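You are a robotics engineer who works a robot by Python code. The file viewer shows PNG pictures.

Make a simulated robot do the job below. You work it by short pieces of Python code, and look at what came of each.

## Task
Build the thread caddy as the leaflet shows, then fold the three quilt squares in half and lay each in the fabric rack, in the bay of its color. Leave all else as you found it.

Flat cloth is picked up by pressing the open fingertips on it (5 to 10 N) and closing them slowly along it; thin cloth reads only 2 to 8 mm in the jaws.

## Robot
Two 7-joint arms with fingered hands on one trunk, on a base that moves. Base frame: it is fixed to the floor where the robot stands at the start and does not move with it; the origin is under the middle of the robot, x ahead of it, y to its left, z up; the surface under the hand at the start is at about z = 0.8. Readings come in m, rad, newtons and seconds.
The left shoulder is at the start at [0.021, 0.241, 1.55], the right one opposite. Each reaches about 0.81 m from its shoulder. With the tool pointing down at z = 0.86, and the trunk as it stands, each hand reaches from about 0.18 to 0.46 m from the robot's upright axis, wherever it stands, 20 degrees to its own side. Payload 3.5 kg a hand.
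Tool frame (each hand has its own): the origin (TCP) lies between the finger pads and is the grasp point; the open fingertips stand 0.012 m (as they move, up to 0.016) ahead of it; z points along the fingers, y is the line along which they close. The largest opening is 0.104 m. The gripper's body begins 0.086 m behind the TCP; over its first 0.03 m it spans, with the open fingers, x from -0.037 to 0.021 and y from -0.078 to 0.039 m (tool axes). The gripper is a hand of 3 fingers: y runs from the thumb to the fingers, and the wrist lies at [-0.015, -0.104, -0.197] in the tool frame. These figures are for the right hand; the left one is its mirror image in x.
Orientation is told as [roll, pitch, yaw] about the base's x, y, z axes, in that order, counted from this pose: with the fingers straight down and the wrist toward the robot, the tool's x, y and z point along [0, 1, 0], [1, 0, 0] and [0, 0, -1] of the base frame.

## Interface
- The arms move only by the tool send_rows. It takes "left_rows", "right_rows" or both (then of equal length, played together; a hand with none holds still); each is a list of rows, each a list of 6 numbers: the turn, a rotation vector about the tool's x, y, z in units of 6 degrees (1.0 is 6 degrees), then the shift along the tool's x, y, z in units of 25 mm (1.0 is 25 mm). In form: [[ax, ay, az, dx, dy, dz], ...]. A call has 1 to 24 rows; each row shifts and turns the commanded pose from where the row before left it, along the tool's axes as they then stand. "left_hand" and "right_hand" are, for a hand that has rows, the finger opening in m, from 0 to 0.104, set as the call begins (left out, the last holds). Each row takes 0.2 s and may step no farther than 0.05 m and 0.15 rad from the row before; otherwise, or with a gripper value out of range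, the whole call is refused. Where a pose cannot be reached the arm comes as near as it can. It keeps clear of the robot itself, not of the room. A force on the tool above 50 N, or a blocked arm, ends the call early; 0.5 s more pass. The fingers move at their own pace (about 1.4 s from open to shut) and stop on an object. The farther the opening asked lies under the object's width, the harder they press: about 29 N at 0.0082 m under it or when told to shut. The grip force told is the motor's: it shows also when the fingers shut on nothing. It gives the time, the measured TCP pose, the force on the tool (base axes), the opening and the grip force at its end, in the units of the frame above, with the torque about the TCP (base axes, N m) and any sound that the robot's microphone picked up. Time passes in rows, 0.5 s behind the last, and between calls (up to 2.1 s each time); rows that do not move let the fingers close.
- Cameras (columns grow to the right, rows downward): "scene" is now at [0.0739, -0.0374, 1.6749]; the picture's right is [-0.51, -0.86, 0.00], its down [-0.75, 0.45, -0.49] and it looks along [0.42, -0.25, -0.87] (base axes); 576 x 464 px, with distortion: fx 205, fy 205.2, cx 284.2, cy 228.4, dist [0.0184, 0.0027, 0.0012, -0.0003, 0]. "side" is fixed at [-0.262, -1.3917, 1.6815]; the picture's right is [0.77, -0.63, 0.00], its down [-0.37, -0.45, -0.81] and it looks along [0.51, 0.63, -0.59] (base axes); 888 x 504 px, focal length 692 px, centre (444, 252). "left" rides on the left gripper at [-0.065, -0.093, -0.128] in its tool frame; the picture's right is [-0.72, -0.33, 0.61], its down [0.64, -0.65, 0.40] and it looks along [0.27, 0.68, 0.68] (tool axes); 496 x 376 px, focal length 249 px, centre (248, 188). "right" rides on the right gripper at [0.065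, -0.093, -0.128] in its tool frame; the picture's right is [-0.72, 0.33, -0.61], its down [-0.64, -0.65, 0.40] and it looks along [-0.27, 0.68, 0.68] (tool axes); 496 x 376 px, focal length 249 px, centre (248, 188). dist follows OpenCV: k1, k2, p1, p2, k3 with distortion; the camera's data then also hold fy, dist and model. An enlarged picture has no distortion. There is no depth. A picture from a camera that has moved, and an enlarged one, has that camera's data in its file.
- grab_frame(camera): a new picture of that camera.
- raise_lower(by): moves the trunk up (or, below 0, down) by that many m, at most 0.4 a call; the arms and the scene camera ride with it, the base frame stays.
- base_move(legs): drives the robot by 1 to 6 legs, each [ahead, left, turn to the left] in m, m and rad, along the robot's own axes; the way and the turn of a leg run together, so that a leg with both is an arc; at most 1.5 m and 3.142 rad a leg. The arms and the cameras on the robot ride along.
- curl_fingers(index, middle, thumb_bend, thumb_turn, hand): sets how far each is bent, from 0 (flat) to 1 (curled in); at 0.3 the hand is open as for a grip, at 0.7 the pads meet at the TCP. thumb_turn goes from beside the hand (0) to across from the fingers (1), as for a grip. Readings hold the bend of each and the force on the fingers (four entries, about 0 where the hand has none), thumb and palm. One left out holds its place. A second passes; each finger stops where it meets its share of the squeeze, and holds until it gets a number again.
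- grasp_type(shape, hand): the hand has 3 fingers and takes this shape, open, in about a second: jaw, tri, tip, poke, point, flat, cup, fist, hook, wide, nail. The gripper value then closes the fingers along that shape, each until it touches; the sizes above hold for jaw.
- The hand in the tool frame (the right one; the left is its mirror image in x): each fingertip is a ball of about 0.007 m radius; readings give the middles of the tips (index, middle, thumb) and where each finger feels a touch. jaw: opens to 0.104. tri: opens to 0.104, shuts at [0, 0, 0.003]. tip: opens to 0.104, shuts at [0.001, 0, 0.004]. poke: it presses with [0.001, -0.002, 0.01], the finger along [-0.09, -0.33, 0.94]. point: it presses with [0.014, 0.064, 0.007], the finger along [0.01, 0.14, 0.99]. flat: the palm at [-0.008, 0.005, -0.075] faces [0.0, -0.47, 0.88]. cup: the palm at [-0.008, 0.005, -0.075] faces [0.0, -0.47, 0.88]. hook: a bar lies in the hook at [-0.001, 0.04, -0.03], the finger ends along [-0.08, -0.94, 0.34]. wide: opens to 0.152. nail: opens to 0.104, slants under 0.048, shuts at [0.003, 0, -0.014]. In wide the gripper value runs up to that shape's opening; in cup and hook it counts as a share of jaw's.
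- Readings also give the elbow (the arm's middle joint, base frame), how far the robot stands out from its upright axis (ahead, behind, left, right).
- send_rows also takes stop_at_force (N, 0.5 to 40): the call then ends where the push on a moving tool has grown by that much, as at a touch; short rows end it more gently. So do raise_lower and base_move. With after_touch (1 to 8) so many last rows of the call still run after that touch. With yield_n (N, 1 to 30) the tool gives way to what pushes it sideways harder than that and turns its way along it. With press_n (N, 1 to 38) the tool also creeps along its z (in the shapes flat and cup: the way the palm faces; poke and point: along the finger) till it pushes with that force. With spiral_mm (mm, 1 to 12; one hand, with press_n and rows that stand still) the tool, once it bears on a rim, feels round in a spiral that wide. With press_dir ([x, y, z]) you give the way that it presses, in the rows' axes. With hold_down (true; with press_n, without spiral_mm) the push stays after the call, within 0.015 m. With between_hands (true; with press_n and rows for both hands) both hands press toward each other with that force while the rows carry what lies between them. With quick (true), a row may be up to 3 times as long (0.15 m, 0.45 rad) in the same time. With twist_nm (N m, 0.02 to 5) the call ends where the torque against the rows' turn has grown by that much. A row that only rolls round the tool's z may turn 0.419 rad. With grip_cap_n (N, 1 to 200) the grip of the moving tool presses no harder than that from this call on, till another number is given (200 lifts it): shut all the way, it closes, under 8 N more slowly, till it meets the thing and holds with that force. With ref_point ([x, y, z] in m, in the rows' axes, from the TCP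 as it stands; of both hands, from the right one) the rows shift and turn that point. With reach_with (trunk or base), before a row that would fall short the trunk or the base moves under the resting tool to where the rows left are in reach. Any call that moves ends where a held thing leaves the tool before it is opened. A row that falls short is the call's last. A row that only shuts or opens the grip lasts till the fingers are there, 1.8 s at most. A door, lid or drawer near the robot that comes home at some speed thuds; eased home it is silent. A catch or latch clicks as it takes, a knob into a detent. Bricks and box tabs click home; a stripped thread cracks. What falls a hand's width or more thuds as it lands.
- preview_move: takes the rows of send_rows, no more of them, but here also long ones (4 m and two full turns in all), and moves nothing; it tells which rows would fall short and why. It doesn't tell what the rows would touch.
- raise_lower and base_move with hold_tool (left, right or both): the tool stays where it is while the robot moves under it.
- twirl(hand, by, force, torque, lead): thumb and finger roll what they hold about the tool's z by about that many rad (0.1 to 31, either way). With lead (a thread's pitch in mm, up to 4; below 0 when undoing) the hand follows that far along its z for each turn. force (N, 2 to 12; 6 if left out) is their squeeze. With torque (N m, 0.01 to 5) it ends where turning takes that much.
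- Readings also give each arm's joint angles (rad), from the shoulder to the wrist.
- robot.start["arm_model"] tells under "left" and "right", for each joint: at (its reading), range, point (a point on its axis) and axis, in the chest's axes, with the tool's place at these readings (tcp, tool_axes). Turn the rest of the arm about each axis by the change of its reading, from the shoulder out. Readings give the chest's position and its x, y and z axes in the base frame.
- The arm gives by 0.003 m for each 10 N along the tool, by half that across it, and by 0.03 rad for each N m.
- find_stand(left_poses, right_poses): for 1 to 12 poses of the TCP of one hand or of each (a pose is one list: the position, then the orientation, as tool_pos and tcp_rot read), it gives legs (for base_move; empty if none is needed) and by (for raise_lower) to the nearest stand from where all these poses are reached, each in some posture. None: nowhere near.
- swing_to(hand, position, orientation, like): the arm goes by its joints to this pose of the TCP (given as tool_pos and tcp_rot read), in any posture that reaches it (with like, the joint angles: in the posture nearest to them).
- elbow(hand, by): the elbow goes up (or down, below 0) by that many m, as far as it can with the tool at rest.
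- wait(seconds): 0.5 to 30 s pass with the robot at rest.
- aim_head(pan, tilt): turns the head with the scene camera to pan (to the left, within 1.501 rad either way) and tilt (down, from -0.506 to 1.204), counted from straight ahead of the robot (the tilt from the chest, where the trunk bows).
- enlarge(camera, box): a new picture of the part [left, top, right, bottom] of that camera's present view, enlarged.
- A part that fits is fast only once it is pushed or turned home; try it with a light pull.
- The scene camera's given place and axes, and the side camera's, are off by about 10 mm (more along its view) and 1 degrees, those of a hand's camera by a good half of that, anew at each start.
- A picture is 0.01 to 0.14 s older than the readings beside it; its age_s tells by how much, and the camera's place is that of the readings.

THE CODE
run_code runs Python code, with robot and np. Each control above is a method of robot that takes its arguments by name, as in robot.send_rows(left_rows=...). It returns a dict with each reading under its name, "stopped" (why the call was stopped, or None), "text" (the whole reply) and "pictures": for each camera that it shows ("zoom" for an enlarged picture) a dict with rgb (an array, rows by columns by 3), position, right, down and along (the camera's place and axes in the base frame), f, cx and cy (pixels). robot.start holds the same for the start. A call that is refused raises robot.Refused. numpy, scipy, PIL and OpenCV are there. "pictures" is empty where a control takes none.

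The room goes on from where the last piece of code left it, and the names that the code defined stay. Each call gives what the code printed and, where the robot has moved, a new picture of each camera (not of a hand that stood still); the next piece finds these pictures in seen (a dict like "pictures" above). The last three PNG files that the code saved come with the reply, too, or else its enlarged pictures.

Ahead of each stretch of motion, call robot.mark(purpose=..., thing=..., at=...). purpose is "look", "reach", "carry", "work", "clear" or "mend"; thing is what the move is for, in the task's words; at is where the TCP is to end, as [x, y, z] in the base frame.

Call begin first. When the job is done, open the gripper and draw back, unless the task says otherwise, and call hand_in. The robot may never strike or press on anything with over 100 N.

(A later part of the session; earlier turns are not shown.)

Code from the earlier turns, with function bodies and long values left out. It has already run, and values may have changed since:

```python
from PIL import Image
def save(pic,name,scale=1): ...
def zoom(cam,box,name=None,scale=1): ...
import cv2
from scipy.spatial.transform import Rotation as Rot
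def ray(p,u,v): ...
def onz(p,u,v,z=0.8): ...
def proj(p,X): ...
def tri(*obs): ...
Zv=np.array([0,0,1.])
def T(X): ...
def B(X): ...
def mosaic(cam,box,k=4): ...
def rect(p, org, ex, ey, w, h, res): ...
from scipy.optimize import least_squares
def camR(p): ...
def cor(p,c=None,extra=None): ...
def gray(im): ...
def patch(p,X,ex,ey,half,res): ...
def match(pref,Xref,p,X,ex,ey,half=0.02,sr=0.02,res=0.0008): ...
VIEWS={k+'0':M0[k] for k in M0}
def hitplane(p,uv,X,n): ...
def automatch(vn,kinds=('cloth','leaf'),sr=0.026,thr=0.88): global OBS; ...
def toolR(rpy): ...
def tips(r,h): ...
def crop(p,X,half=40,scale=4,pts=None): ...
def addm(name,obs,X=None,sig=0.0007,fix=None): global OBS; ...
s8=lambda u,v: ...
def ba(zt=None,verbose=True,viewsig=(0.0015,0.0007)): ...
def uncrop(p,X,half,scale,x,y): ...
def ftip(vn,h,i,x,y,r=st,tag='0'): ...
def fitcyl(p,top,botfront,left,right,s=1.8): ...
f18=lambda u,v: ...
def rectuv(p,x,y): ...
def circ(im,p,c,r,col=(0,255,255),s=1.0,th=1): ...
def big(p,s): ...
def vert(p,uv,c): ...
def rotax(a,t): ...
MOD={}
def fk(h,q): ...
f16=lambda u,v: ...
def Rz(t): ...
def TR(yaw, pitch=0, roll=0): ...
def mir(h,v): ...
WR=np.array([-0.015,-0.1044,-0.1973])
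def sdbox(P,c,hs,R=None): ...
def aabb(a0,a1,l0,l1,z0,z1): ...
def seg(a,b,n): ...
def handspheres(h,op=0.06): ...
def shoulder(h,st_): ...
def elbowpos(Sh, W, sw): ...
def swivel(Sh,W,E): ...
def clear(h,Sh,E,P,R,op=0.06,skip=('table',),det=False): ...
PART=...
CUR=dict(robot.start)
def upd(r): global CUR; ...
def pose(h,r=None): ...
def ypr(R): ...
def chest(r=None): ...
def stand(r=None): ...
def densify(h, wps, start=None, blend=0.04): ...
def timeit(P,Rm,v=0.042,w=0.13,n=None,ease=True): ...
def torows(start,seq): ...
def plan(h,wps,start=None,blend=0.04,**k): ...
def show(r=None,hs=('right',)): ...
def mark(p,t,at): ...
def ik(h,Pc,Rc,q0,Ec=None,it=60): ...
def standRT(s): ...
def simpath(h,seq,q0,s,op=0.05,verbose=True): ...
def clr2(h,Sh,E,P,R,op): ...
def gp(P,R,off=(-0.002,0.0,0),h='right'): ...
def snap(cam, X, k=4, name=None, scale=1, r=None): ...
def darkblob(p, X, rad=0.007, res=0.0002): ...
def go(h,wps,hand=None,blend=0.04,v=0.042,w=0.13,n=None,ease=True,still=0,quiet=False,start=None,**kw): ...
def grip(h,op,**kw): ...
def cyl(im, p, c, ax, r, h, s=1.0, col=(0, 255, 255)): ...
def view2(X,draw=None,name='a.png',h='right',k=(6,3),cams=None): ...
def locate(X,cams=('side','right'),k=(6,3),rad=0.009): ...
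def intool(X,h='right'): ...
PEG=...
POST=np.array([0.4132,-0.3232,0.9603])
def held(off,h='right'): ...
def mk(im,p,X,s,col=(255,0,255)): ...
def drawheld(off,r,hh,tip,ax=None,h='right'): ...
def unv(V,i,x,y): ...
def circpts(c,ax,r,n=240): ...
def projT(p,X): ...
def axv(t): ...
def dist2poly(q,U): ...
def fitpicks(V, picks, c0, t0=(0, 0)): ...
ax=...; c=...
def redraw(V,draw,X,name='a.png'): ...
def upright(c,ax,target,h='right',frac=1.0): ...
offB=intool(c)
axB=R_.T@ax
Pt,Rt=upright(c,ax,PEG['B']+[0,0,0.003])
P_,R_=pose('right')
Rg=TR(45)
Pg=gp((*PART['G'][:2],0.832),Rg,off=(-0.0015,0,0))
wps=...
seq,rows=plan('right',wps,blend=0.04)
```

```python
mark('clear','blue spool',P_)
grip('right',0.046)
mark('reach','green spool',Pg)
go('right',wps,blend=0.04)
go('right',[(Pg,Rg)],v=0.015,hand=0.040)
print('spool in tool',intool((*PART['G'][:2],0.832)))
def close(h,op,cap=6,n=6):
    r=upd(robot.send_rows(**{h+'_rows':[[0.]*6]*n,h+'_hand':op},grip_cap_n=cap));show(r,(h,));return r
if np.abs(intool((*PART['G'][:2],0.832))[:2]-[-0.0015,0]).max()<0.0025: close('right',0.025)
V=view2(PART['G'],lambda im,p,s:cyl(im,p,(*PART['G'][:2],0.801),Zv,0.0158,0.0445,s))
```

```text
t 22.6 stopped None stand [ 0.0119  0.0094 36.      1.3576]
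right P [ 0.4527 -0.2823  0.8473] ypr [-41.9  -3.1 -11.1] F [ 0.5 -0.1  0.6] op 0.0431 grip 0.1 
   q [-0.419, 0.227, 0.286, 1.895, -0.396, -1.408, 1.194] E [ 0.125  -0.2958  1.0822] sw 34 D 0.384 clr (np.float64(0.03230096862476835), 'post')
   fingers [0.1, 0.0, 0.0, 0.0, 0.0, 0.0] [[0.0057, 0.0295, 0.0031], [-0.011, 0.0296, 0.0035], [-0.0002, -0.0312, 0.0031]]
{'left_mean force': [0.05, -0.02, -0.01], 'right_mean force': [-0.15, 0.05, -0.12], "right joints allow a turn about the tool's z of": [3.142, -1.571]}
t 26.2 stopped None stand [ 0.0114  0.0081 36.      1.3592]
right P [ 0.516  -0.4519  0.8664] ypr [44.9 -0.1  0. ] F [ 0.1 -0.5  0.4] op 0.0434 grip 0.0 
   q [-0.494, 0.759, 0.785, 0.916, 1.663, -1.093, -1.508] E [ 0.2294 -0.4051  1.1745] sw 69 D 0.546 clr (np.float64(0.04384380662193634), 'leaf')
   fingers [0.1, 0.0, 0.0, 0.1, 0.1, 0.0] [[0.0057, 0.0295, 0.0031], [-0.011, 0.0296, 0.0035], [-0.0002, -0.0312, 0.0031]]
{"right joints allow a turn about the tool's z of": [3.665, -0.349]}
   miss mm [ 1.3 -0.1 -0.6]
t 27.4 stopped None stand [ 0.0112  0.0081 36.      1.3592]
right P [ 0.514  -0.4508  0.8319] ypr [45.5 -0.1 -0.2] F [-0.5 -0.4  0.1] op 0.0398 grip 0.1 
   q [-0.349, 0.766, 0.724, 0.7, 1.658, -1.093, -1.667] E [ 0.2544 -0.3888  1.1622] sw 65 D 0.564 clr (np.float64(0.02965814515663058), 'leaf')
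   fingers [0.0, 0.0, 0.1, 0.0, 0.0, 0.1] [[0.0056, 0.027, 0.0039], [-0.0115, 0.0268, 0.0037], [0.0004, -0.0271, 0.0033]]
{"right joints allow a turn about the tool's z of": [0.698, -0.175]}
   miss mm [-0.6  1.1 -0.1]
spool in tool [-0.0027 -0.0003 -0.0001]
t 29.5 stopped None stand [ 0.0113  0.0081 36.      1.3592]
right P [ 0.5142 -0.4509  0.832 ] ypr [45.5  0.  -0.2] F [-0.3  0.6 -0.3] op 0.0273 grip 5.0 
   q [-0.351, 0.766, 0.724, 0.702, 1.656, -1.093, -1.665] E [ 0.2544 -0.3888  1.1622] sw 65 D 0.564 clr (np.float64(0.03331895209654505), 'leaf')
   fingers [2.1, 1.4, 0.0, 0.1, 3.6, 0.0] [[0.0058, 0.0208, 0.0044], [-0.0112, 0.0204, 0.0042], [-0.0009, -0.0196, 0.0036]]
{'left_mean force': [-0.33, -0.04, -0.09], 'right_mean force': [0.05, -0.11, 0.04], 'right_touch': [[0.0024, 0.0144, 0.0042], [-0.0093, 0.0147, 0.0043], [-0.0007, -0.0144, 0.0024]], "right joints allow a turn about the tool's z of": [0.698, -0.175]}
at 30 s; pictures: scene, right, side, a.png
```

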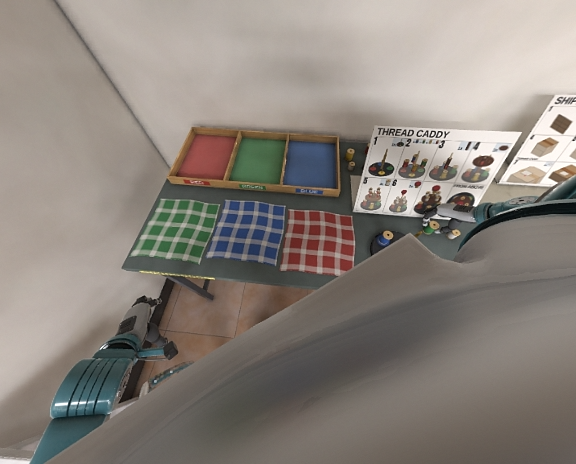

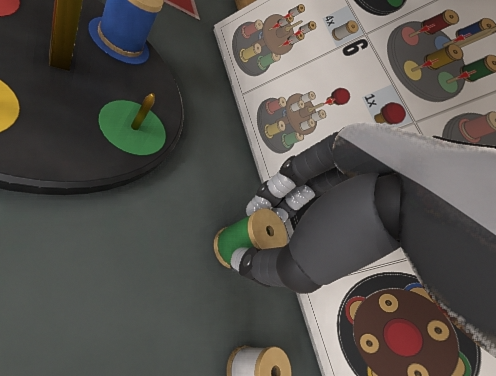

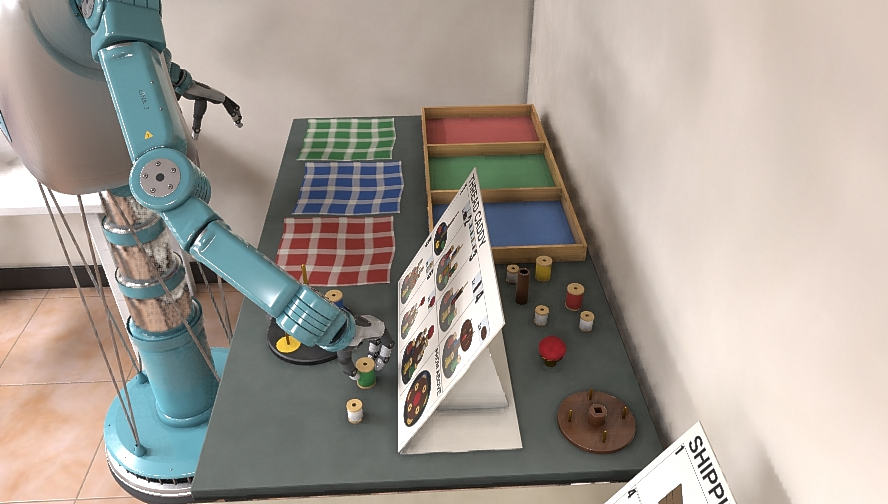

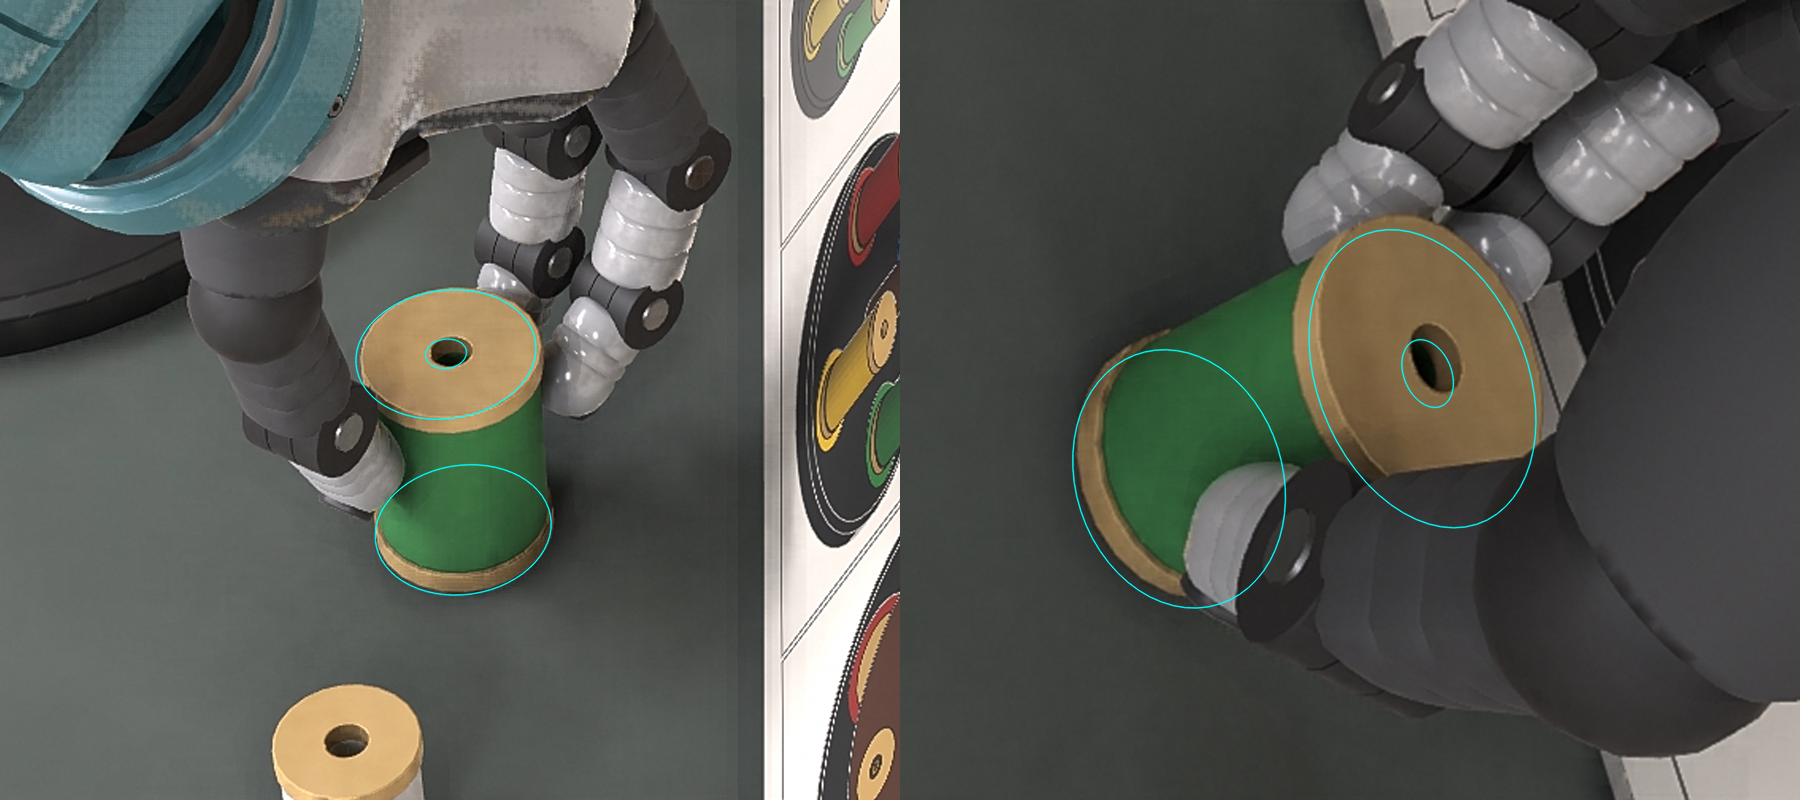

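```python
from scipy.ndimage import map_coordinates
def labimg(p):
    if 'lab' not in p:
        im=(p['rgb'].astype(np.float32)/255);L=cv2.cvtColor(im,cv2.COLOR_RGB2LAB);L[...,0]*=0.7;p['lab']=cv2.GaussianBlur(L,(0,0),0.9)
    return p['lab']
def arc(p,c,ax,r,part,n=48):
    X=circpts(c,ax,r,n+1)[:-1]
    if part!='all':
        v=T(p['position'])-c;v=v-ax*(v@ax);v/=np.linalg.norm(v);s=(X-c)@v/r
        X=X[s>0.12] if part=='near' else X[s<-0.05]
    return X
def edges(p,c,ax,r,part,d,thr=1.3):
    X=arc(p,c,ax,r,part);tg=np.cross(ax,X-c)*0.01;U,z=projT(p,X);U2,_=projT(p,X+tg);t=U2-U;t/=np.linalg.norm(t,axis=1)[:,None];nn=np.stack([t[:,1],-t[:,0]],1)
    L=labimg(p);H,W=L.shape[:2];out=[]
    for k in range(len(X)):
        dp=max(2.0,d*p['f']/z[k]);s=np.arange(-dp-1,dp+1.01,0.5)
        if not(dp+4<U[k,0]<W-dp-4 and dp+4<U[k,1]<H-dp-4):continue
        pr=0
        for j in(-2,0,2):
            Q=U[k]+s[:,None]*nn[k]+j*t[k];pr=pr+np.stack([map_coordinates(L[...,ch],[Q[:,1],Q[:,0]],order=1) for ch in range(3)],1)/3
        g=np.linalg.norm(pr[2:]-pr[:-2],axis=1);i=np.argmax(g*np.exp(-0.5*(s[1:-1]/dp)**2*0.7))
        if 0<i<len(g)-1 and g[i]>thr and g[i]>=g[i-1] and g[i]>=g[i+1]:
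            o=0.5*(g[i-1]-g[i+1])/(g[i-1]-2*g[i]+g[i+1]-1e-9);out.append((X[k],U[k]+nn[k]*(s[1+i]+0.5*o),nn[k]))
    return out
def shifted(p,dv):
    R=np.stack([p['right'],p['down'],p['along']],1);R2=R@Rot.from_rotvec(dv[:3]).as_matrix();q=dict(p);q.update(position=p['position']+R@dv[3:],right=R2[:,0],down=R2[:,1],along=R2[:,2]);return q
def rotz2(ax):
    w=np.cross(Zv,ax);n=np.linalg.norm(w);return Rot.from_rotvec(w/n*np.arccos(np.clip(ax[2],-1,1))).as_matrix() if n>1e-9 else np.eye(3)
def fitobj(ps,model,c,ax,static=(),ds=(0.003,0.002,0.0012,0.0008,0.0006),tiltsig=0.3,camsig=(0.002,0.001),verbose=True):
    # model: [(height,radius,part)], static: [(centre,radius,part)]; the hand view may shift a little
    for p in ps: labimg(p)
    x=np.concatenate([c,np.array(ax[:2])/ax[2],np.zeros(6*len(ps))]);x0=x.copy()
    for d in ds:
        c=x[:3];ax=axv(x[3:5]);Rm=rotz2(ax);E=[]
        for i,p0 in enumerate(ps):
            p=shifted(p0,x[5+6*i:11+6*i])
            e=[(Rm.T@(X-c),u,n) for hh,r,part in model for X,u,n in edges(p,c+ax*hh,ax,r,part,d)]
            s=[q for cc,r,part in static for q in edges(p,np.array(cc),Zv,r,part,min(d,0.002),thr=3)]
            E.append([[np.array(a) for a in zip(*g)] if g else None for g in(e,s)])
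        def f(x,det=False):
            Rm=rotz2(axv(x[3:5]));r=[]
            for i,p0 in enumerate(ps):
                p=shifted(p0,x[5+6*i:11+6*i])
                for j,g in enumerate(E[i]):
                    if g is None: r.append(np.zeros(0));continue
                    U,z=projT(p,x[:3]+g[0]@Rm.T if j==0 else g[0]);r.append(((U-g[1])*g[2]).sum(1)*z/p['f'])
            if det: return r
            e=np.concatenate(r)/(d*0.3);e=np.sign(e)*np.sqrt(np.log1p(e*e));pr=[(x[3:5]-x0[3:5])/tiltsig,(x[:3]-x0[:3])/0.02]
            for i,p0 in enumerate(ps):
                k=0.1 if p0['cam']=='side' else 1;pr+=[x[5+6*i:8+6*i]/(camsig[0]*k),x[8+6*i:11+6*i]/(camsig[1]*k)]
            return np.concatenate([e]+pr)
        x=least_squares(f,x,x_scale=[1e-3]*3+[0.03]*2+[1e-3]*(6*len(ps))).x
    if verbose: print('inliers',[(int((np.abs(r)<0.00025).sum()),len(r)) for r in f(x,True)],'dv',x[5:].round(4))
    return x[:3],axv(x[3:5]),[shifted(p,x[5+6*i:11+6*i]) for i,p in enumerate(ps)]
DISC={}
for k in PEG:
    c,ax,_=fitobj([cor(VIEWS['side0']),cor(VIEWS['right0'])],[(0,0.021,'all')],np.array([*PEG[k][:2],0.814]),Zv,tiltsig=1e-4,camsig=(1e-5,1e-5));DISC[k]=c;print(k,c)
SPOOL=[(0.0445,0.0159,'all'),(0.0445,0.0036,'all'),(0.0405,0.0159,'near'),(0,0.0159,'near')]
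def drawfit(V,ps,model,c,ax,static=(),marks=(),name='a.png'):
    ims=[]
    for (p0,s,u),p in zip(V,ps):
        im=big(p0,s)
        for cc,a_,r,part,col in [(c+ax*hh,ax,r,part,(0,255,255)) for hh,r,part in model]+[(np.array(cc),Zv,r,part,(255,255,0)) for cc,r,part in static]:
            for q in projT(p,arc(p,cc,a_,r,part,72 if r>0.005 else 24))[0]: cv2.circle(im,tuple(int(round(a*16)) for a in (q+0.5)*s-0.5),16,col,-1,cv2.LINE_AA,4)
        mk(im,p,c,s,(0,255,255))
        for m in marks: mk(im,p,m,s)
        ims.append(im[:800,u:u+900])
    Image.fromarray(np.hstack(ims)).save(name)
c,ax,ps=fitobj([v[0] for v in V],SPOOL,np.array([*PART['G'][:2],0.801]),Zv);print(c,ax)
drawfit(V,ps,SPOOL,c,ax,name='b.png')
offG=intool(c);P_,R_=pose('right');axG=R_.T@ax;print(offG)
Ph=PEG['G']+[0,0,0.007]-Rg@offG
mark('carry','green spool',Ph-[0,0,0.04])
go('right',[(P_+[0,0,0.05],R_),(Ph+[0.02,-0.028,0.025],Rg),(Ph+[0.001,-0.001,0.012],Rg),(Ph,Rg)],blend=0.025,v=0.028)
STAT=[(DISC[k],0.021,'all') for k in DISC]
def check(off,axt,model,tip,static,k=(6,2.2),h='right',**kw):
    global V
    V=view2(np.array(tip)+[0,0,0.01],k=k,h=h);P,R=pose(h)
    c,ax,ps=fitobj([v[0] for v in V],model,P+R@off,R@axt,static,**kw)
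    print('foot - tip mm',((c-tip)*1e3).round(1),'tilt deg',np.degrees(ax[:2]).round(1),' (by readings',((P+R@off-tip)*1e3).round(1),')')
    drawfit(V,ps,model,c,ax,static,[tip]);return c,ax
c,ax=check(offG,axG,SPOOL,PEG['G'],STAT)
```

```text
inliers [(16, 29), (0, 0), (13, 18), (0, 0)] dv [ 0. -0.  0. -0. -0.  0. -0.  0. -0.  0.  0.  0.]
B [ 0.452  -0.2835  0.8138]
inliers [(18, 28), (0, 0), (17, 23), (0, 0)] dv [-0. -0.  0. -0.  0. -0.  0.  0. -0.  0. -0.  0.]
G [ 0.4522 -0.3635  0.8147]
inliers [(14, 25), (0, 0), (13, 21), (0, 0)] dv [ 0. -0.  0. -0. -0. -0.  0.  0.  0.  0. -0.  0.]
R [ 0.3735 -0.2846  0.8149]
inliers [(19, 29), (0, 0), (14, 19), (0, 0)] dv [-0. -0.  0. -0.  0. -0.  0.  0. -0.  0. -0.  0.]
Y [ 0.3731 -0.3633  0.8145]
inliers [(100, 107), (0, 0), (93, 99), (0, 0)] dv [ 0.0001  0.      0.      0.     -0.     -0.      0.0009  0.0041 -0.0012 -0.001   0.0012  0.0009]
[ 0.5166 -0.4523  0.8011] [0. 0. 1.]
[-0.0026  0.0006  0.0309]
t 31.5 stopped None stand [ 0.0114  0.0081 36.      1.3588]
right P [ 0.4517 -0.3622  0.8856] ypr [44.9 -0.2  0.1] F [-0.   0.2  0.2] op 0.0274 grip 6.2 
   q [-0.801, 0.513, 0.792, 1.607, 1.501, -0.923, -1.103] E [ 0.1242 -0.4149  1.173 ] sw 76 D 0.445 clr (np.float64(0.031667486977875636), 'post')
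   fingers [2.8, 1.9, 0.1, 0.0, 4.8, 0.1] [[0.0059, 0.0183, 0.0042], [-0.0112, 0.0204, 0.0042], [-0.0002, -0.0199, 0.0023]]
{'right_touch': [[0.0039, 0.0146, 0.0035], [-0.0111, 0.0156, 0.0031], [-0.0003, -0.0138, 0.0025]], "right joints allow a turn about the tool's z of": [1.571, -2.618]}
   miss mm [ 1.3 -0.6  0.2]
inliers [(112, 125), (42, 64), (96, 97), (36, 48)] dv [ 0.0002  0.0001  0.0001  0.     -0.0001  0.     -0.0002  0.0022  0.0016 -0.001  -0.0007 -0.0012]
foot - tip mm [ 0.3 -0.4  7.5] tilt deg [1.2 0.5]  (by readings [ 1.3 -0.5  7.2] )
at 31 s; pictures: scene, right, side, b.png, a.png
```

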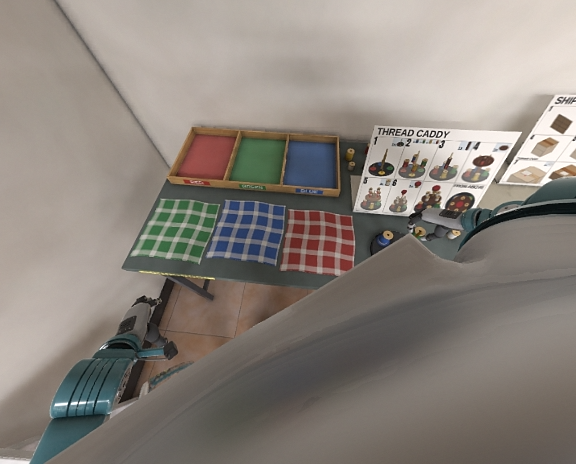

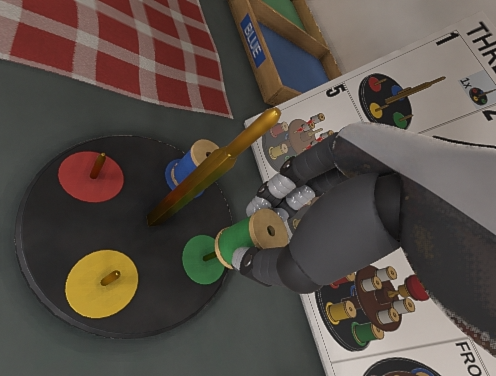

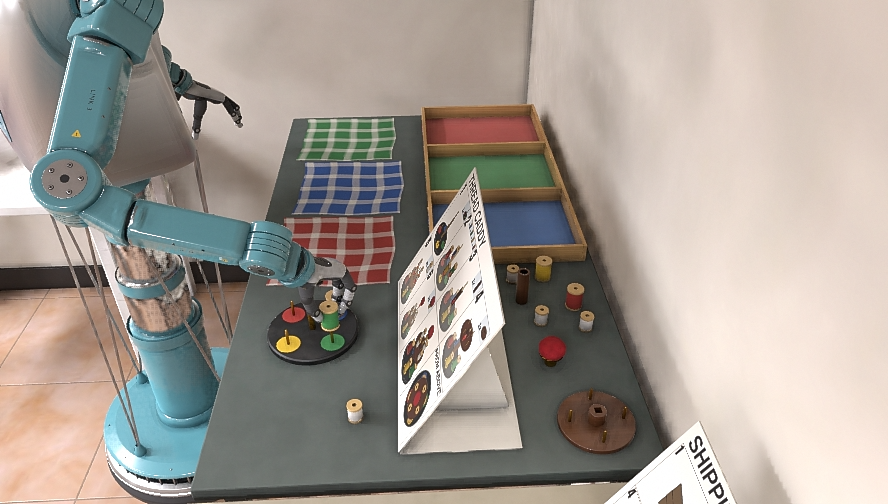

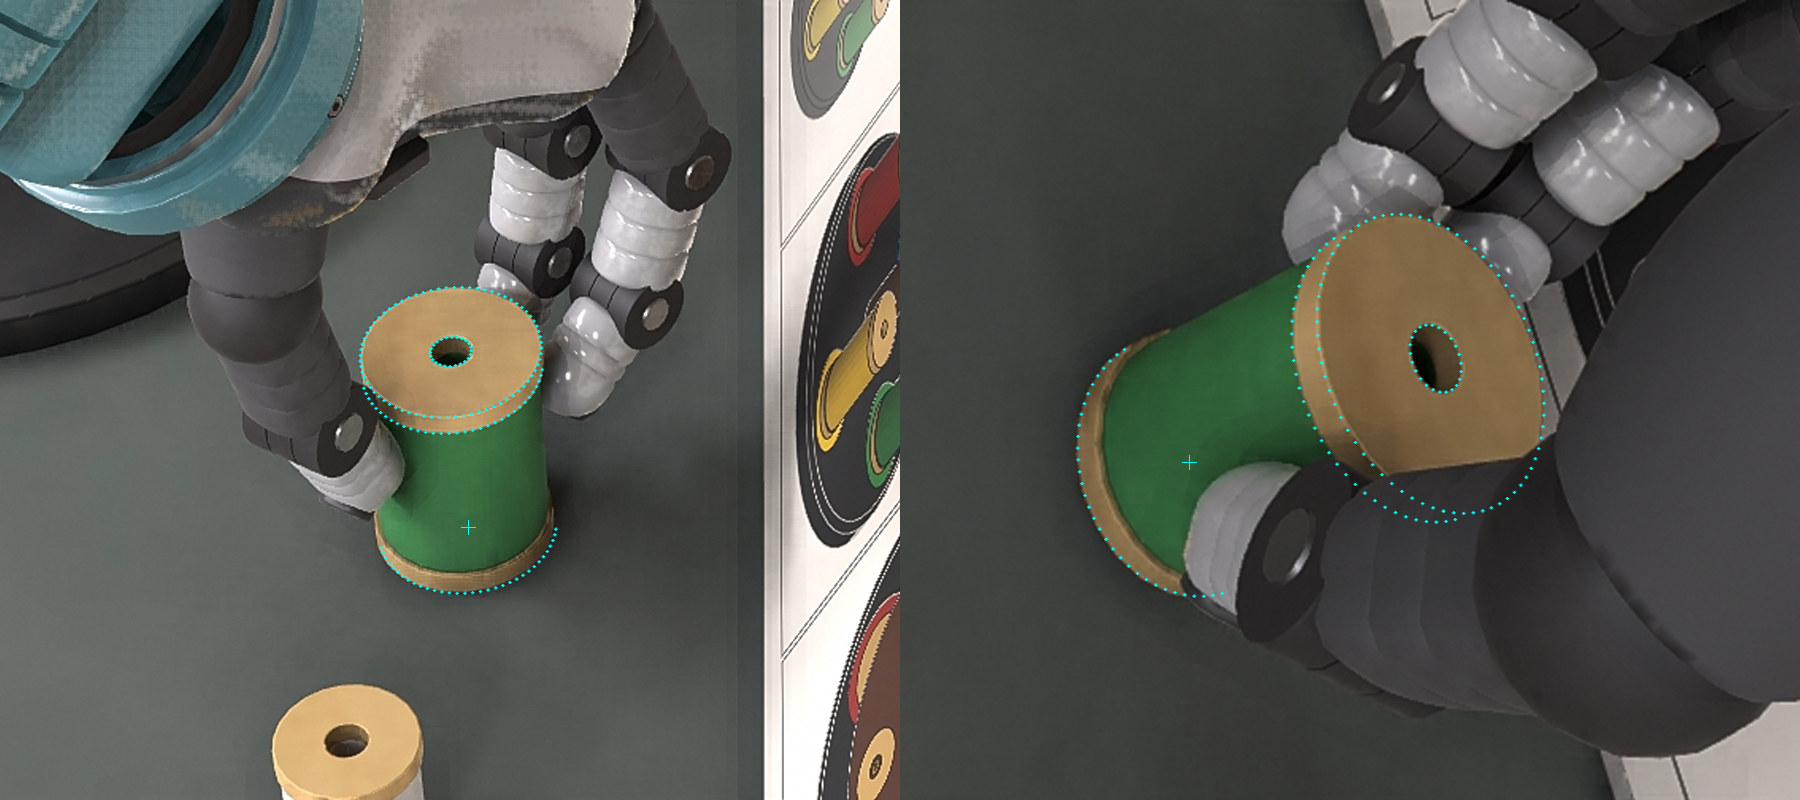

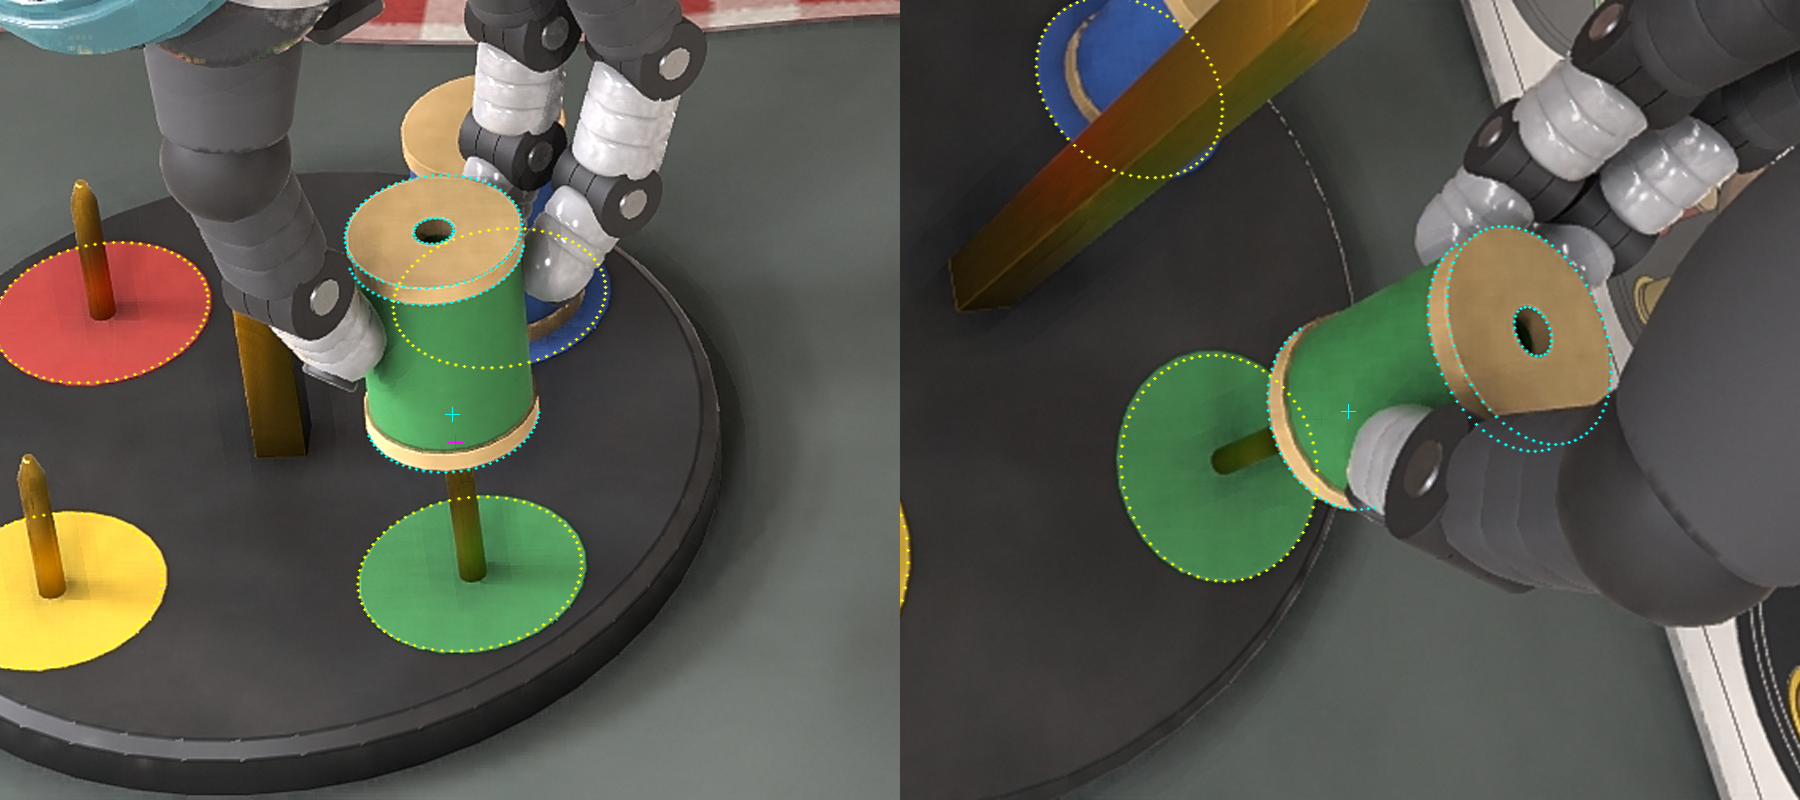

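```python
def rotz2(ax):
    w=np.cross(Zv,ax);n=np.linalg.norm(w);return Rot.from_rotvec(w/n*np.arctan2(n,ax[2])).as_matrix() if n>1e-14 else np.eye(3)
for k in PEG:
    c_,_,_=fitobj([cor(VIEWS['side0']),cor(VIEWS['right0'])],[(0,0.0214,'all')],np.array([*PEG[k][:2],0.814]),Zv,tiltsig=1e-4,camsig=(1e-5,1e-5));DISC[k]=c_;print(k,c_)
STAT=[(DISC[k],0.0214,'all') for k in DISC]
P_,R_=pose('right');dz=c[2]-0.8145
r=go('right',[(P_+[-0.0003,0.0003,-dz],R_)],n=6,stop_at_force=4)
if r['stopped'] is None or pose('right')[0][2]<P_[2]-dz+0.003:
    mark('clear','green spool',pose('right')[0]);grip('right',0.046)
V=view2(PEG['G'],lambda im,p,s:cyl(im,p,(*PEG['G'][:2],0.8145),Zv,0.0158,0.0445,s))
```

```text
inliers [(40, 42), (0, 0), (29, 31), (0, 0)] dv [ 0.  0.  0.  0. -0.  0. -0. -0. -0. -0.  0. -0.]
B [ 0.4525 -0.2838  0.8138]
inliers [(42, 42), (0, 0), (39, 39), (0, 0)] dv [ 0.  0.  0.  0. -0.  0. -0. -0. -0. -0.  0. -0.]
G [ 0.4525 -0.3629  0.8138]
inliers [(34, 38), (0, 0), (41, 43), (0, 0)] dv [ 0.  0.  0.  0. -0.  0. -0. -0. -0. -0.  0. -0.]
R [ 0.3734 -0.2838  0.8137]
inliers [(40, 40), (0, 0), (40, 40), (0, 0)] dv [ 0.  0.  0.  0. -0.  0. -0. -0. -0. -0.  0. -0.]
Y [ 0.3734 -0.3629  0.8138]
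t 33.7 stopped None stand [ 0.0113  0.0081 36.      1.3588]
right P [ 0.4499 -0.3613  0.8439] ypr [44.9 -0.2  0.2] F [-0.8  0.1 -0.1] op 0.0274 grip 6.1 
   q [-0.705, 0.497, 0.724, 1.457, 1.511, -0.892, -1.227] E [ 0.1369 -0.3965  1.1564] sw 74 D 0.471 clr (np.float64(0.027486268407497478), 'post')
   fingers [2.9, 2.0, 0.0, 0.0, 4.8, 0.0] [[0.0059, 0.0183, 0.0042], [-0.0112, 0.0204, 0.0042], [-0.0002, -0.0199, 0.0023]]
{'right_touch': [[0.0035, 0.0151, 0.0043], [-0.0113, 0.015, 0.0038], [-0.0008, -0.0142, 0.0013]], "right joints allow a turn about the tool's z of": [1.396, -2.443]}
   miss mm [-1.5  0.6 -1.2]
t 35.0 stopped None stand [ 0.0113  0.0081 36.      1.3588]
right P [ 0.45   -0.3613  0.844 ] ypr [44.9 -0.2  0.2] F [0.5 1.1 0.6] op 0.0452 grip 0.1 
   q [-0.705, 0.497, 0.726, 1.459, 1.511, -0.892, -1.227] E [ 0.1369 -0.3965  1.1564] sw 74 D 0.471 clr (np.float64(0.027614618801389035), 'post')
   fingers [0.0, 0.1, 0.0, 0.0, 0.0, 0.1] [[0.0061, 0.0303, 0.0041], [-0.0106, 0.0301, 0.0043], [-0.0002, -0.0313, 0.0041]]
{'left_mean force': [0.22, 0.05, -0.3], 'right_mean force': [-0.09, 0.23, -0.09], "right joints allow a turn about the tool's z of": [1.396, -2.443]}
at 35 s; pictures: scene, right, side, a.png
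```

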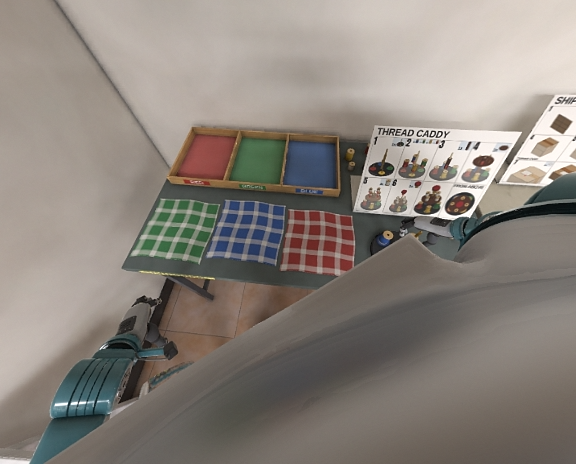

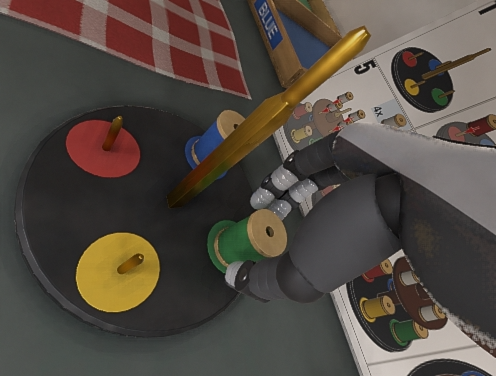

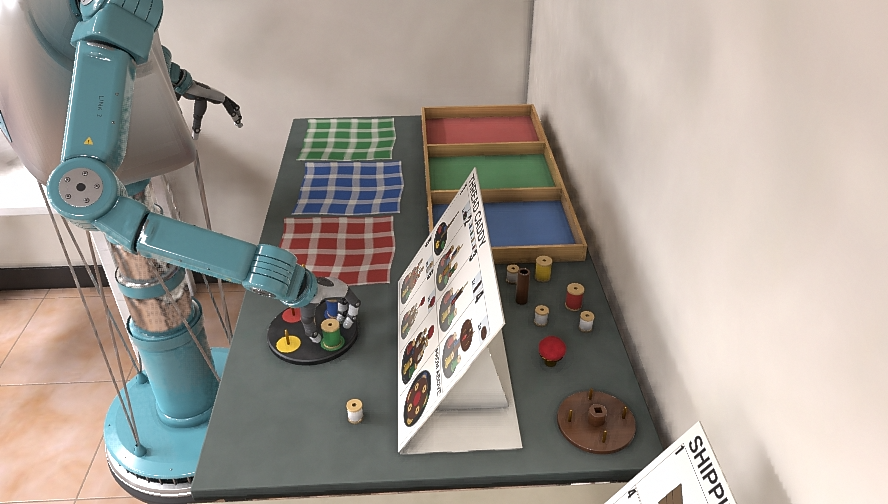

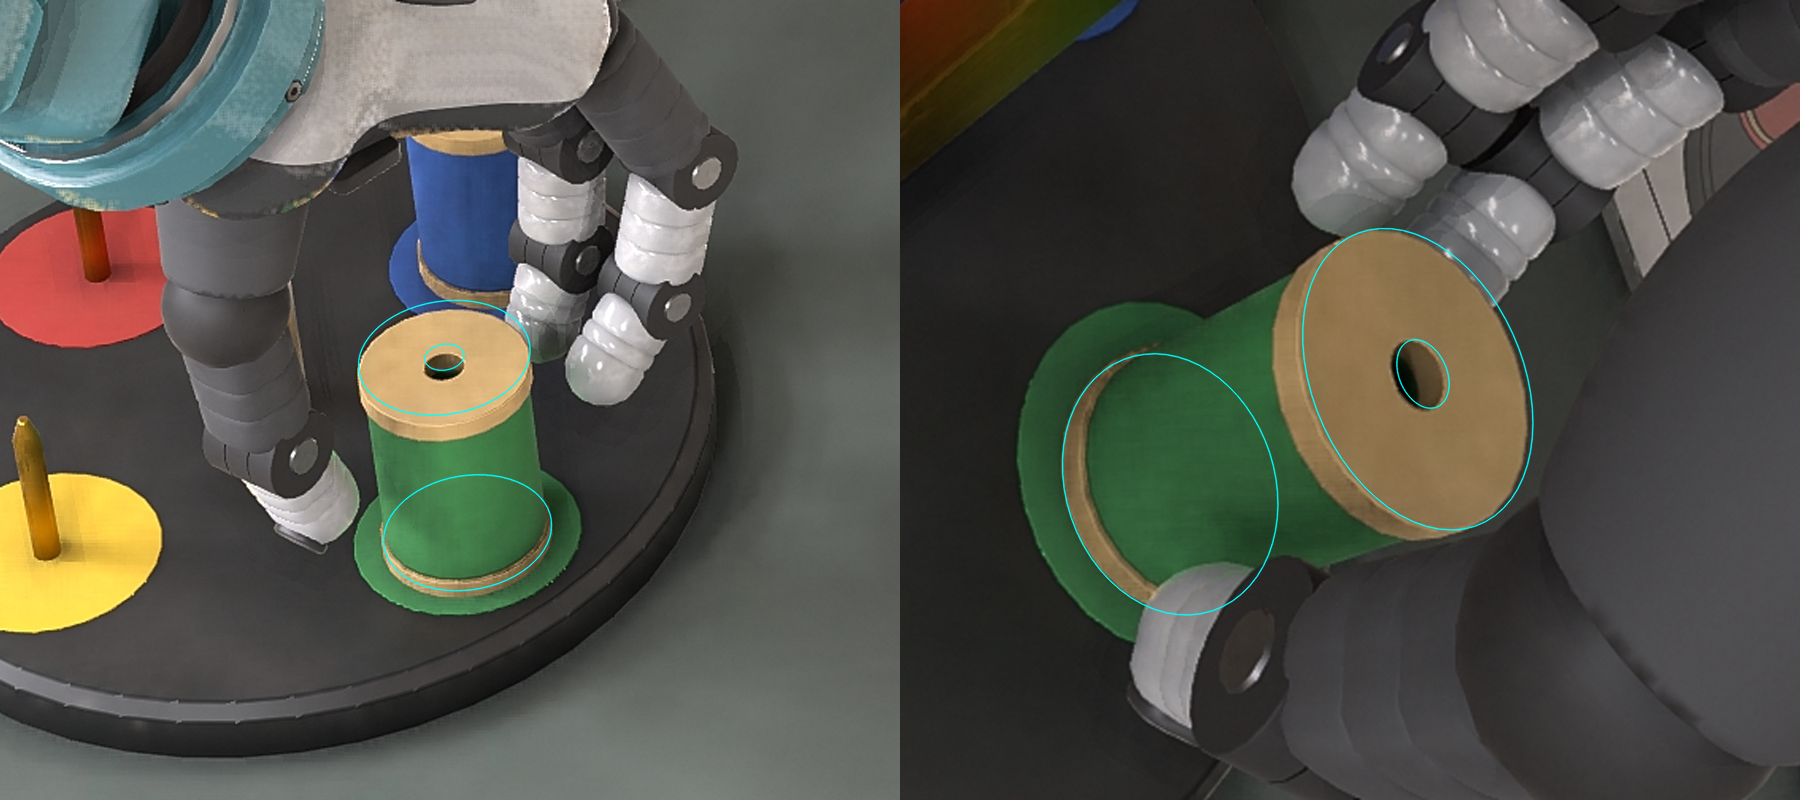

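```python
print(CUR['chest axes'],CUR['chest position'],CUR['trunk travel left (down, up)'])
def ask(Pw,R):
    P=Pw-R@WR;rows=torows(pose('right'),[(P,R)])
    return robot.preview_move(right_rows=rows)['text'].split('\n')[0]
import re
R_=TR(36)
for zw in(1.25,1.1,0.95):
    for x in np.arange(0.56,0.80,0.03):
        t=ask(T([x,-0.24,zw]),R_)
        print(zw,round(x,2),t[t.find('rad;')+4:][:110] if 'rad;' in t else t)
```

```text
[[0.9993, 0.0, -0.0378], [0.0, 1.0, 0.0], [0.0378, 0.0, 0.9993]] [0.0139, -0.0001, 1.3588] [-0.454, 0.3]
1.25 0.56 every row is in reach
1.25 0.59 every row is in reach
1.25 0.62  the last pose is in reach with the trunk moved by -0.05 m; with reach_with the robot looks for a place from w
1.25 0.65  the last pose is in reach with the trunk moved by -0.2 m; with reach_with the robot looks for a place from wh
1.25 0.68  no clear posture reaches the last pose from here; it does with the base 0.1 m ahead and 0.0 to the left and t
1.25 0.71  no clear posture reaches the last pose from here; it does with the base 0.1 m ahead and 0.0 to the left and t
1.25 0.74  no clear posture reaches the last pose from here; it does with the base 0.2 m ahead and 0.0 to the left; with
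1.25 0.77  no clear posture reaches the last pose from here; it does with the base 0.2 m ahead and 0.0 to the left and t
1.1 0.56  the last pose is in reach with the trunk moved by -0.1 m; with reach_with the robot looks for a place from wh
1.1 0.59  the last pose is in reach with the trunk moved by -0.15 m; with reach_with the robot looks for a place from w
1.1 0.62  the last pose is in reach with the trunk moved by -0.25 m; with reach_with the robot looks for a place from w
1.1 0.65  the last pose is in reach with the trunk moved by -0.3 m; with reach_with the robot looks for a place from wh
1.1 0.68  the last pose is in reach with the trunk moved by -0.25 m; with reach_with the robot looks for a place from w
1.1 0.71  the last pose is in reach with the trunk moved by -0.35 m; with reach_with the robot looks for a place from w
1.1 0.74  no clear posture reaches the last pose from here; it does with the base 0.1 m ahead and 0.0 to the left and t
1.1 0.77  no clear posture reaches the last pose from here; it does with the base 0.2 m ahead and 0.0 to the left and t
0.95 0.56  the last pose is in reach with the trunk moved by -0.2 m; with reach_with the robot looks for a place from wh
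0.95 0.59  the last pose is in reach with the trunk moved by -0.25 m; with reach_with the robot looks for a place from w
0.95 0.62  the last pose is in reach with the trunk moved by -0.3 m; with reach_with the robot looks for a place from wh
0.95 0.65  the last pose is in reach with the trunk moved by -0.35 m; with reach_with the robot looks for a place from w
0.95 0.68  the last pose is in reach with the trunk moved by -0.4 m; with reach_with the robot looks for a place from wh
0.95 0.71  the last pose is in reach with the trunk moved by -0.45 m; with reach_with the robot looks for a place from w
0.95 0.74  the last pose is in reach with the trunk moved by -0.4 m; with reach_with the robot looks for a place from wh
0.95 0.77  no clear posture reaches the last pose from here; it does with the base 0.2 m ahead and 0.0 to the left and t
at 35 s; pictures: scene, side
```

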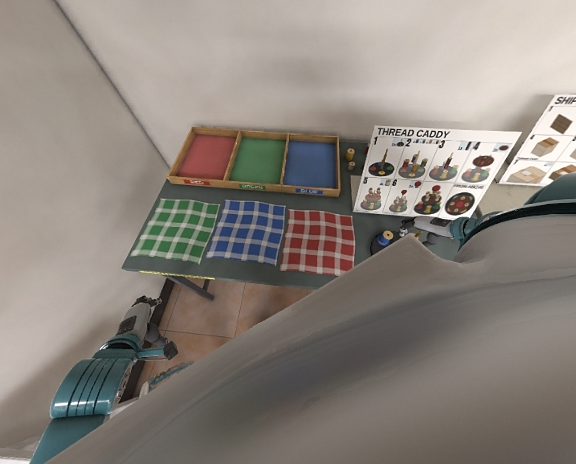

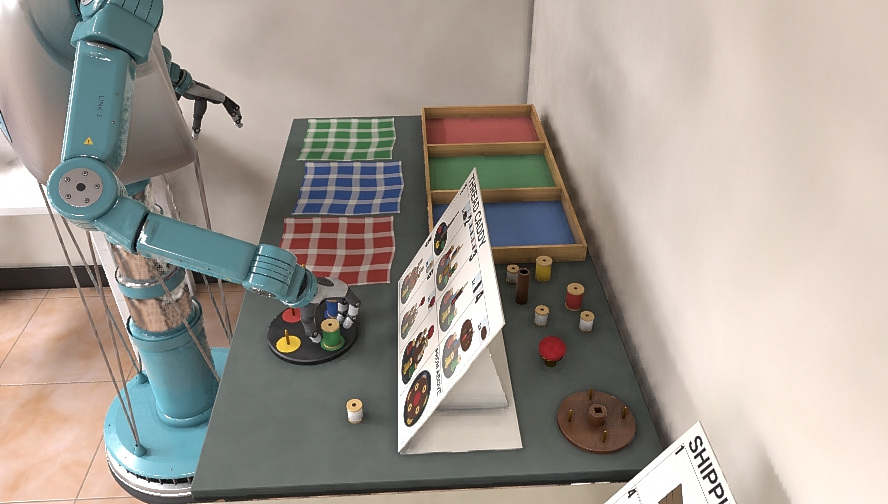

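```python
def bow(z): return 0.0026+max(0,1.392-z)*1.08
def standRT(s):
    # s: base a,l, heading deg, chest z
    th=bow(s[3]);Rh=Rz(np.radians(s[2]));return np.array([s[0],s[1],s[3]])+Rh@[0.33*np.sin(th),0,0],Rh@Rot.from_euler('y',th).as_matrix()
def basest(r=None):
    r=r or CUR;c,R=chest(r);hd=np.arctan2(R[1,0],R[0,0]);th=np.arcsin(-R[2,0]);b=c-Rz(hd)@[0.33*np.sin(th),0,0];return np.array([b[0],b[1],np.degrees(hd),c[2]])
def torso_clear(pts,rad,c,Rc):
    q=(pts-c)@Rc;r=np.hypot(q[:,0]/0.16,q[:,1]/0.165);dz=np.maximum(np.maximum(q[:,2]-0.05,-0.40-q[:,2]),0)
    dr=(r-1)*0.16;return (np.where(dz>0,np.hypot(np.maximum(dr,0),dz),dr)-rad).min()
rng_=np.random.default_rng(0)
def solve(h,P,R,s,sw,q0=None,op=0.046):
    c,Rc=standRT(s);Sh=c+Rc@[0.02,0.2405 if h=='left' else -0.2405,0];W=P+R@mir(h,WR);E=elbowpos(Sh,W,sw)
    if E is None: return []
    sols=[];m=MOD[h]
    for q in ([q0] if q0 is not None else [[0.5,1.6,1.4,0.7,0,-0.7,0],[0.5,1.6,1.4,0.7,1.5,0.7,0],[0.5,1.6,1.4,0.7,-1.5,0.7,1.5],[0.5,1.6,1.4,0.7,-1.5,-0.7,1.5],[0.5,1.6,1.4,0.7,1.5,-0.7,-1.5],[-0.5,1.3,1.4,1.5,1.5,0.7,-1.5],[1.5,1.3,2.2,1.0,-1.5,-0.7,1.5]]):
        q,e=ik(h,Rc.T@(P-c),Rc.T@R,q,Rc.T@(E-c),it=80);pts=fk(h,q)[2]
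        if e<1e-3 and not any(np.abs(q-x[0]).max()<0.1 for x in sols):
            E2=c+Rc@pts[3];hp,hr=handspheres(h,op)
            tc=torso_clear(np.vstack([P+hp@R.T,seg(W,E2,8)]),np.concatenate([hr,np.full(8,0.04)]),c,Rc)
            sols.append((q,round(swivel(Sh,W,E2)),round(float(np.linalg.norm(W-Sh)),3),clr2(h,Sh,E2,P,R,op),round(float(tc),3)))
    return sols
S1=(0.12,-0.37,75)
for n,yaw,pit in(('Y',80,0),('Y',80,8),('R',70,0),('sl',110,0),('tray',-60,0),('tray',45,0)):
    for sw in(60,120,160):
        for x in solve('right',np.array(PART[n]),TR(yaw,pit),(*S1,1.24),sw): print(n,yaw,pit,x[0].round(2),x[1:])
for n,P,yaw in(('pegY',(0.3735,-0.363,0.86),135),('pegR',(0.3735,-0.284,0.86),45),('pegR',(0.3735,-0.284,0.86),225),('post',(0.413,-0.323,1.03),135),('post',(0.413,-0.323,1.03),90)):
    for z in(1.4,1.55):
      for sw in(70,):
        for x in solve('right',np.array(P),TR(yaw),(*S1,z),sw): print(n,yaw,z,x[0].round(2),x[1:])
p=cor(zoom('side',[0,0,300,300])|{'cam':'side'});im=big(p,1.7);c,Rc=chest()
for z,r in((-0.33,0.15),(-0.37,0.15),(-0.2,0.15)): circ(im,p,B(c+Rc@[0,0,z]),r,s=1.7)
Image.fromarray(im).save('a.png')
```

```text
Y 80 0 [ 0.03  0.98  0.44  1.    1.46 -1.05 -0.97] (60, 0.537, (np.float64(-0.03671826399043202), 'leaf'), 0.285)
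Y 80 0 [ 0.03  0.98  0.44  1.   -1.68  1.05  2.17] (60, 0.537, (np.float64(-0.03671930167494597), 'leaf'), 0.285)
Y 80 0 [ 0.14  1.44 -0.61  1.    2.6  -0.59 -1.27] (120, 0.537, (np.float64(0.016780718744687624), 'leaf'), 0.324)
Y 80 0 [ 0.14  1.44 -0.61  1.   -0.54  0.59  1.87] (120, 0.537, (np.float64(0.016780595151716197), 'leaf'), 0.324)
Y 80 8 [ 0.16  1.01  0.32  0.96  1.33 -1.13 -0.87] (60, 0.542, (np.float64(-0.03710782783439267), 'leaf'), 0.291)
Y 80 8 [ 0.16  1.01  0.32  0.96 -1.81  1.13  2.27] (60, 0.542, (np.float64(-0.03710535833855463), 'leaf'), 0.291)
Y 80 8 [ 0.69  1.44 -1.15  0.96  2.38 -0.66 -1.04] (120, 0.542, (np.float64(0.026263329178596286), 'leaf'), 0.325)
Y 80 8 [ 0.69  1.44 -1.15  0.96 -0.76  0.66  2.1 ] (120, 0.542, (np.float64(0.026262842393540965), 'leaf'), 0.325)
R 70 0 [-0.08  1.01  0.64  0.79  1.52 -1.05 -1.09] (60, 0.557, (np.float64(-0.036966397754311923), 'leaf'), 0.291)
R 70 0 [-0.08  1.01  0.64  0.79 -1.62  1.05  2.05] (60, 0.557, (np.float64(-0.03696310052779347), 'leaf'), 0.291)
R 70 0 [-0.36  1.37 -0.08  0.79  2.66 -0.7  -1.35] (120, 0.557, (np.float64(0.015076799359282675), 'leaf'), 0.32)
R 70 0 [-0.36  1.37 -0.08  0.79 -0.48  0.7   1.79] (120, 0.557, (np.float64(0.015076514142513979), 'leaf'), 0.32)
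sl 110 0 [-0.22  0.96  0.73  1.12  1.59 -1.44 -1.45] (60, 0.522, (np.float64(-0.0332966874875048), 'leaf'), 0.283)
sl 110 0 [-0.22  0.96  0.73  1.12 -1.55  1.44  1.7 ] (60, 0.522, (np.float64(-0.033294720521420955), 'leaf'), 0.283)
sl 110 0 [-1.08  1.4   0.63  1.12  2.6  -0.95 -1.74] (120, 0.522, (np.float64(0.033690855264948256), 'leaf'), 0.324)
sl 110 0 [-1.08  1.4   0.63  1.12 -0.54  0.95  1.4 ] (120, 0.522, (np.float64(0.03369054008682471), 'leaf'), 0.324)
sl 110 0 [2.68 1.38 2.54 1.12 0.33 0.91 0.93] (160, 0.522, (np.float64(0.05507367395359144), 'leaf'), 0.327)
tray -60 0 [-0.49  0.72  1.06  1.18  0.27 -1.35  1.42] (60, 0.515, (np.float64(-0.032396230486265776), 'leaf'), 0.248)
tray 45 0 [-0.58  0.88  1.31  0.46  1.64 -1.1  -1.38] (60, 0.578, (np.float64(-0.036134835287641685), 'leaf'), 0.28)
tray 45 0 [-0.58  0.88  1.31  0.46 -1.5   1.1   1.77] (60, 0.578, (np.float64(-0.036138769553284676), 'leaf'), 0.28)
tray 45 0 [-0.88  1.01  0.53  0.46  2.75 -0.91 -1.54] (120, 0.578, (np.float64(-0.03048422962986916), 'leaf'), 0.295)
tray 45 0 [-0.88  1.01  0.53  0.46 -0.39  0.91  1.6 ] (120, 0.578, (np.float64(-0.030485308939956296), 'leaf'), 0.295)
pegY 135 1.4 [-0.88 -0.01  0.36  2.02  0.99 -1.16 -1.68] (70, 0.357, (np.float64(0.014760518915774592), 'post'), 0.069)
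pegY 135 1.4 [-0.88 -0.01  0.36  2.02 -2.15  1.16  1.46] (70, 0.357, (np.float64(0.014760518915774592), 'post'), 0.069)
pegY 135 1.55 [-0.56  0.04  0.3   1.26  1.15 -0.9  -2.1 ] (70, 0.503, (np.float64(0.014760518915774592), 'post'), 0.079)
pegY 135 1.55 [-0.56  0.04  0.3   1.26 -1.99  0.9   1.04] (70, 0.503, (np.float64(0.014760518915774592), 'post'), 0.079)
post 135 1.55 [-0.84  0.31  0.24  2.04  1.08 -1.05 -1.4 ] (70, 0.353, (np.float64(0.061869420573582), 'post'), 0.099)
post 135 1.55 [-0.84  0.31  0.24  2.04 -2.06  1.05  1.74] (70, 0.353, (np.float64(0.061869420573582), 'post'), 0.099)
post 90 1.55 [-0.94 -0.13  0.35  2.14  0.78 -0.75 -0.97] (70, 0.331, (np.float64(0.06257619995437566), 'post'), 0.04)
post 90 1.55 [-0.94 -0.13  0.35  2.14 -2.36  0.75  2.17] (70, 0.331, (np.float64(0.06257619995437566), 'post'), 0.04)
at 35 s; pictures: a.png
```

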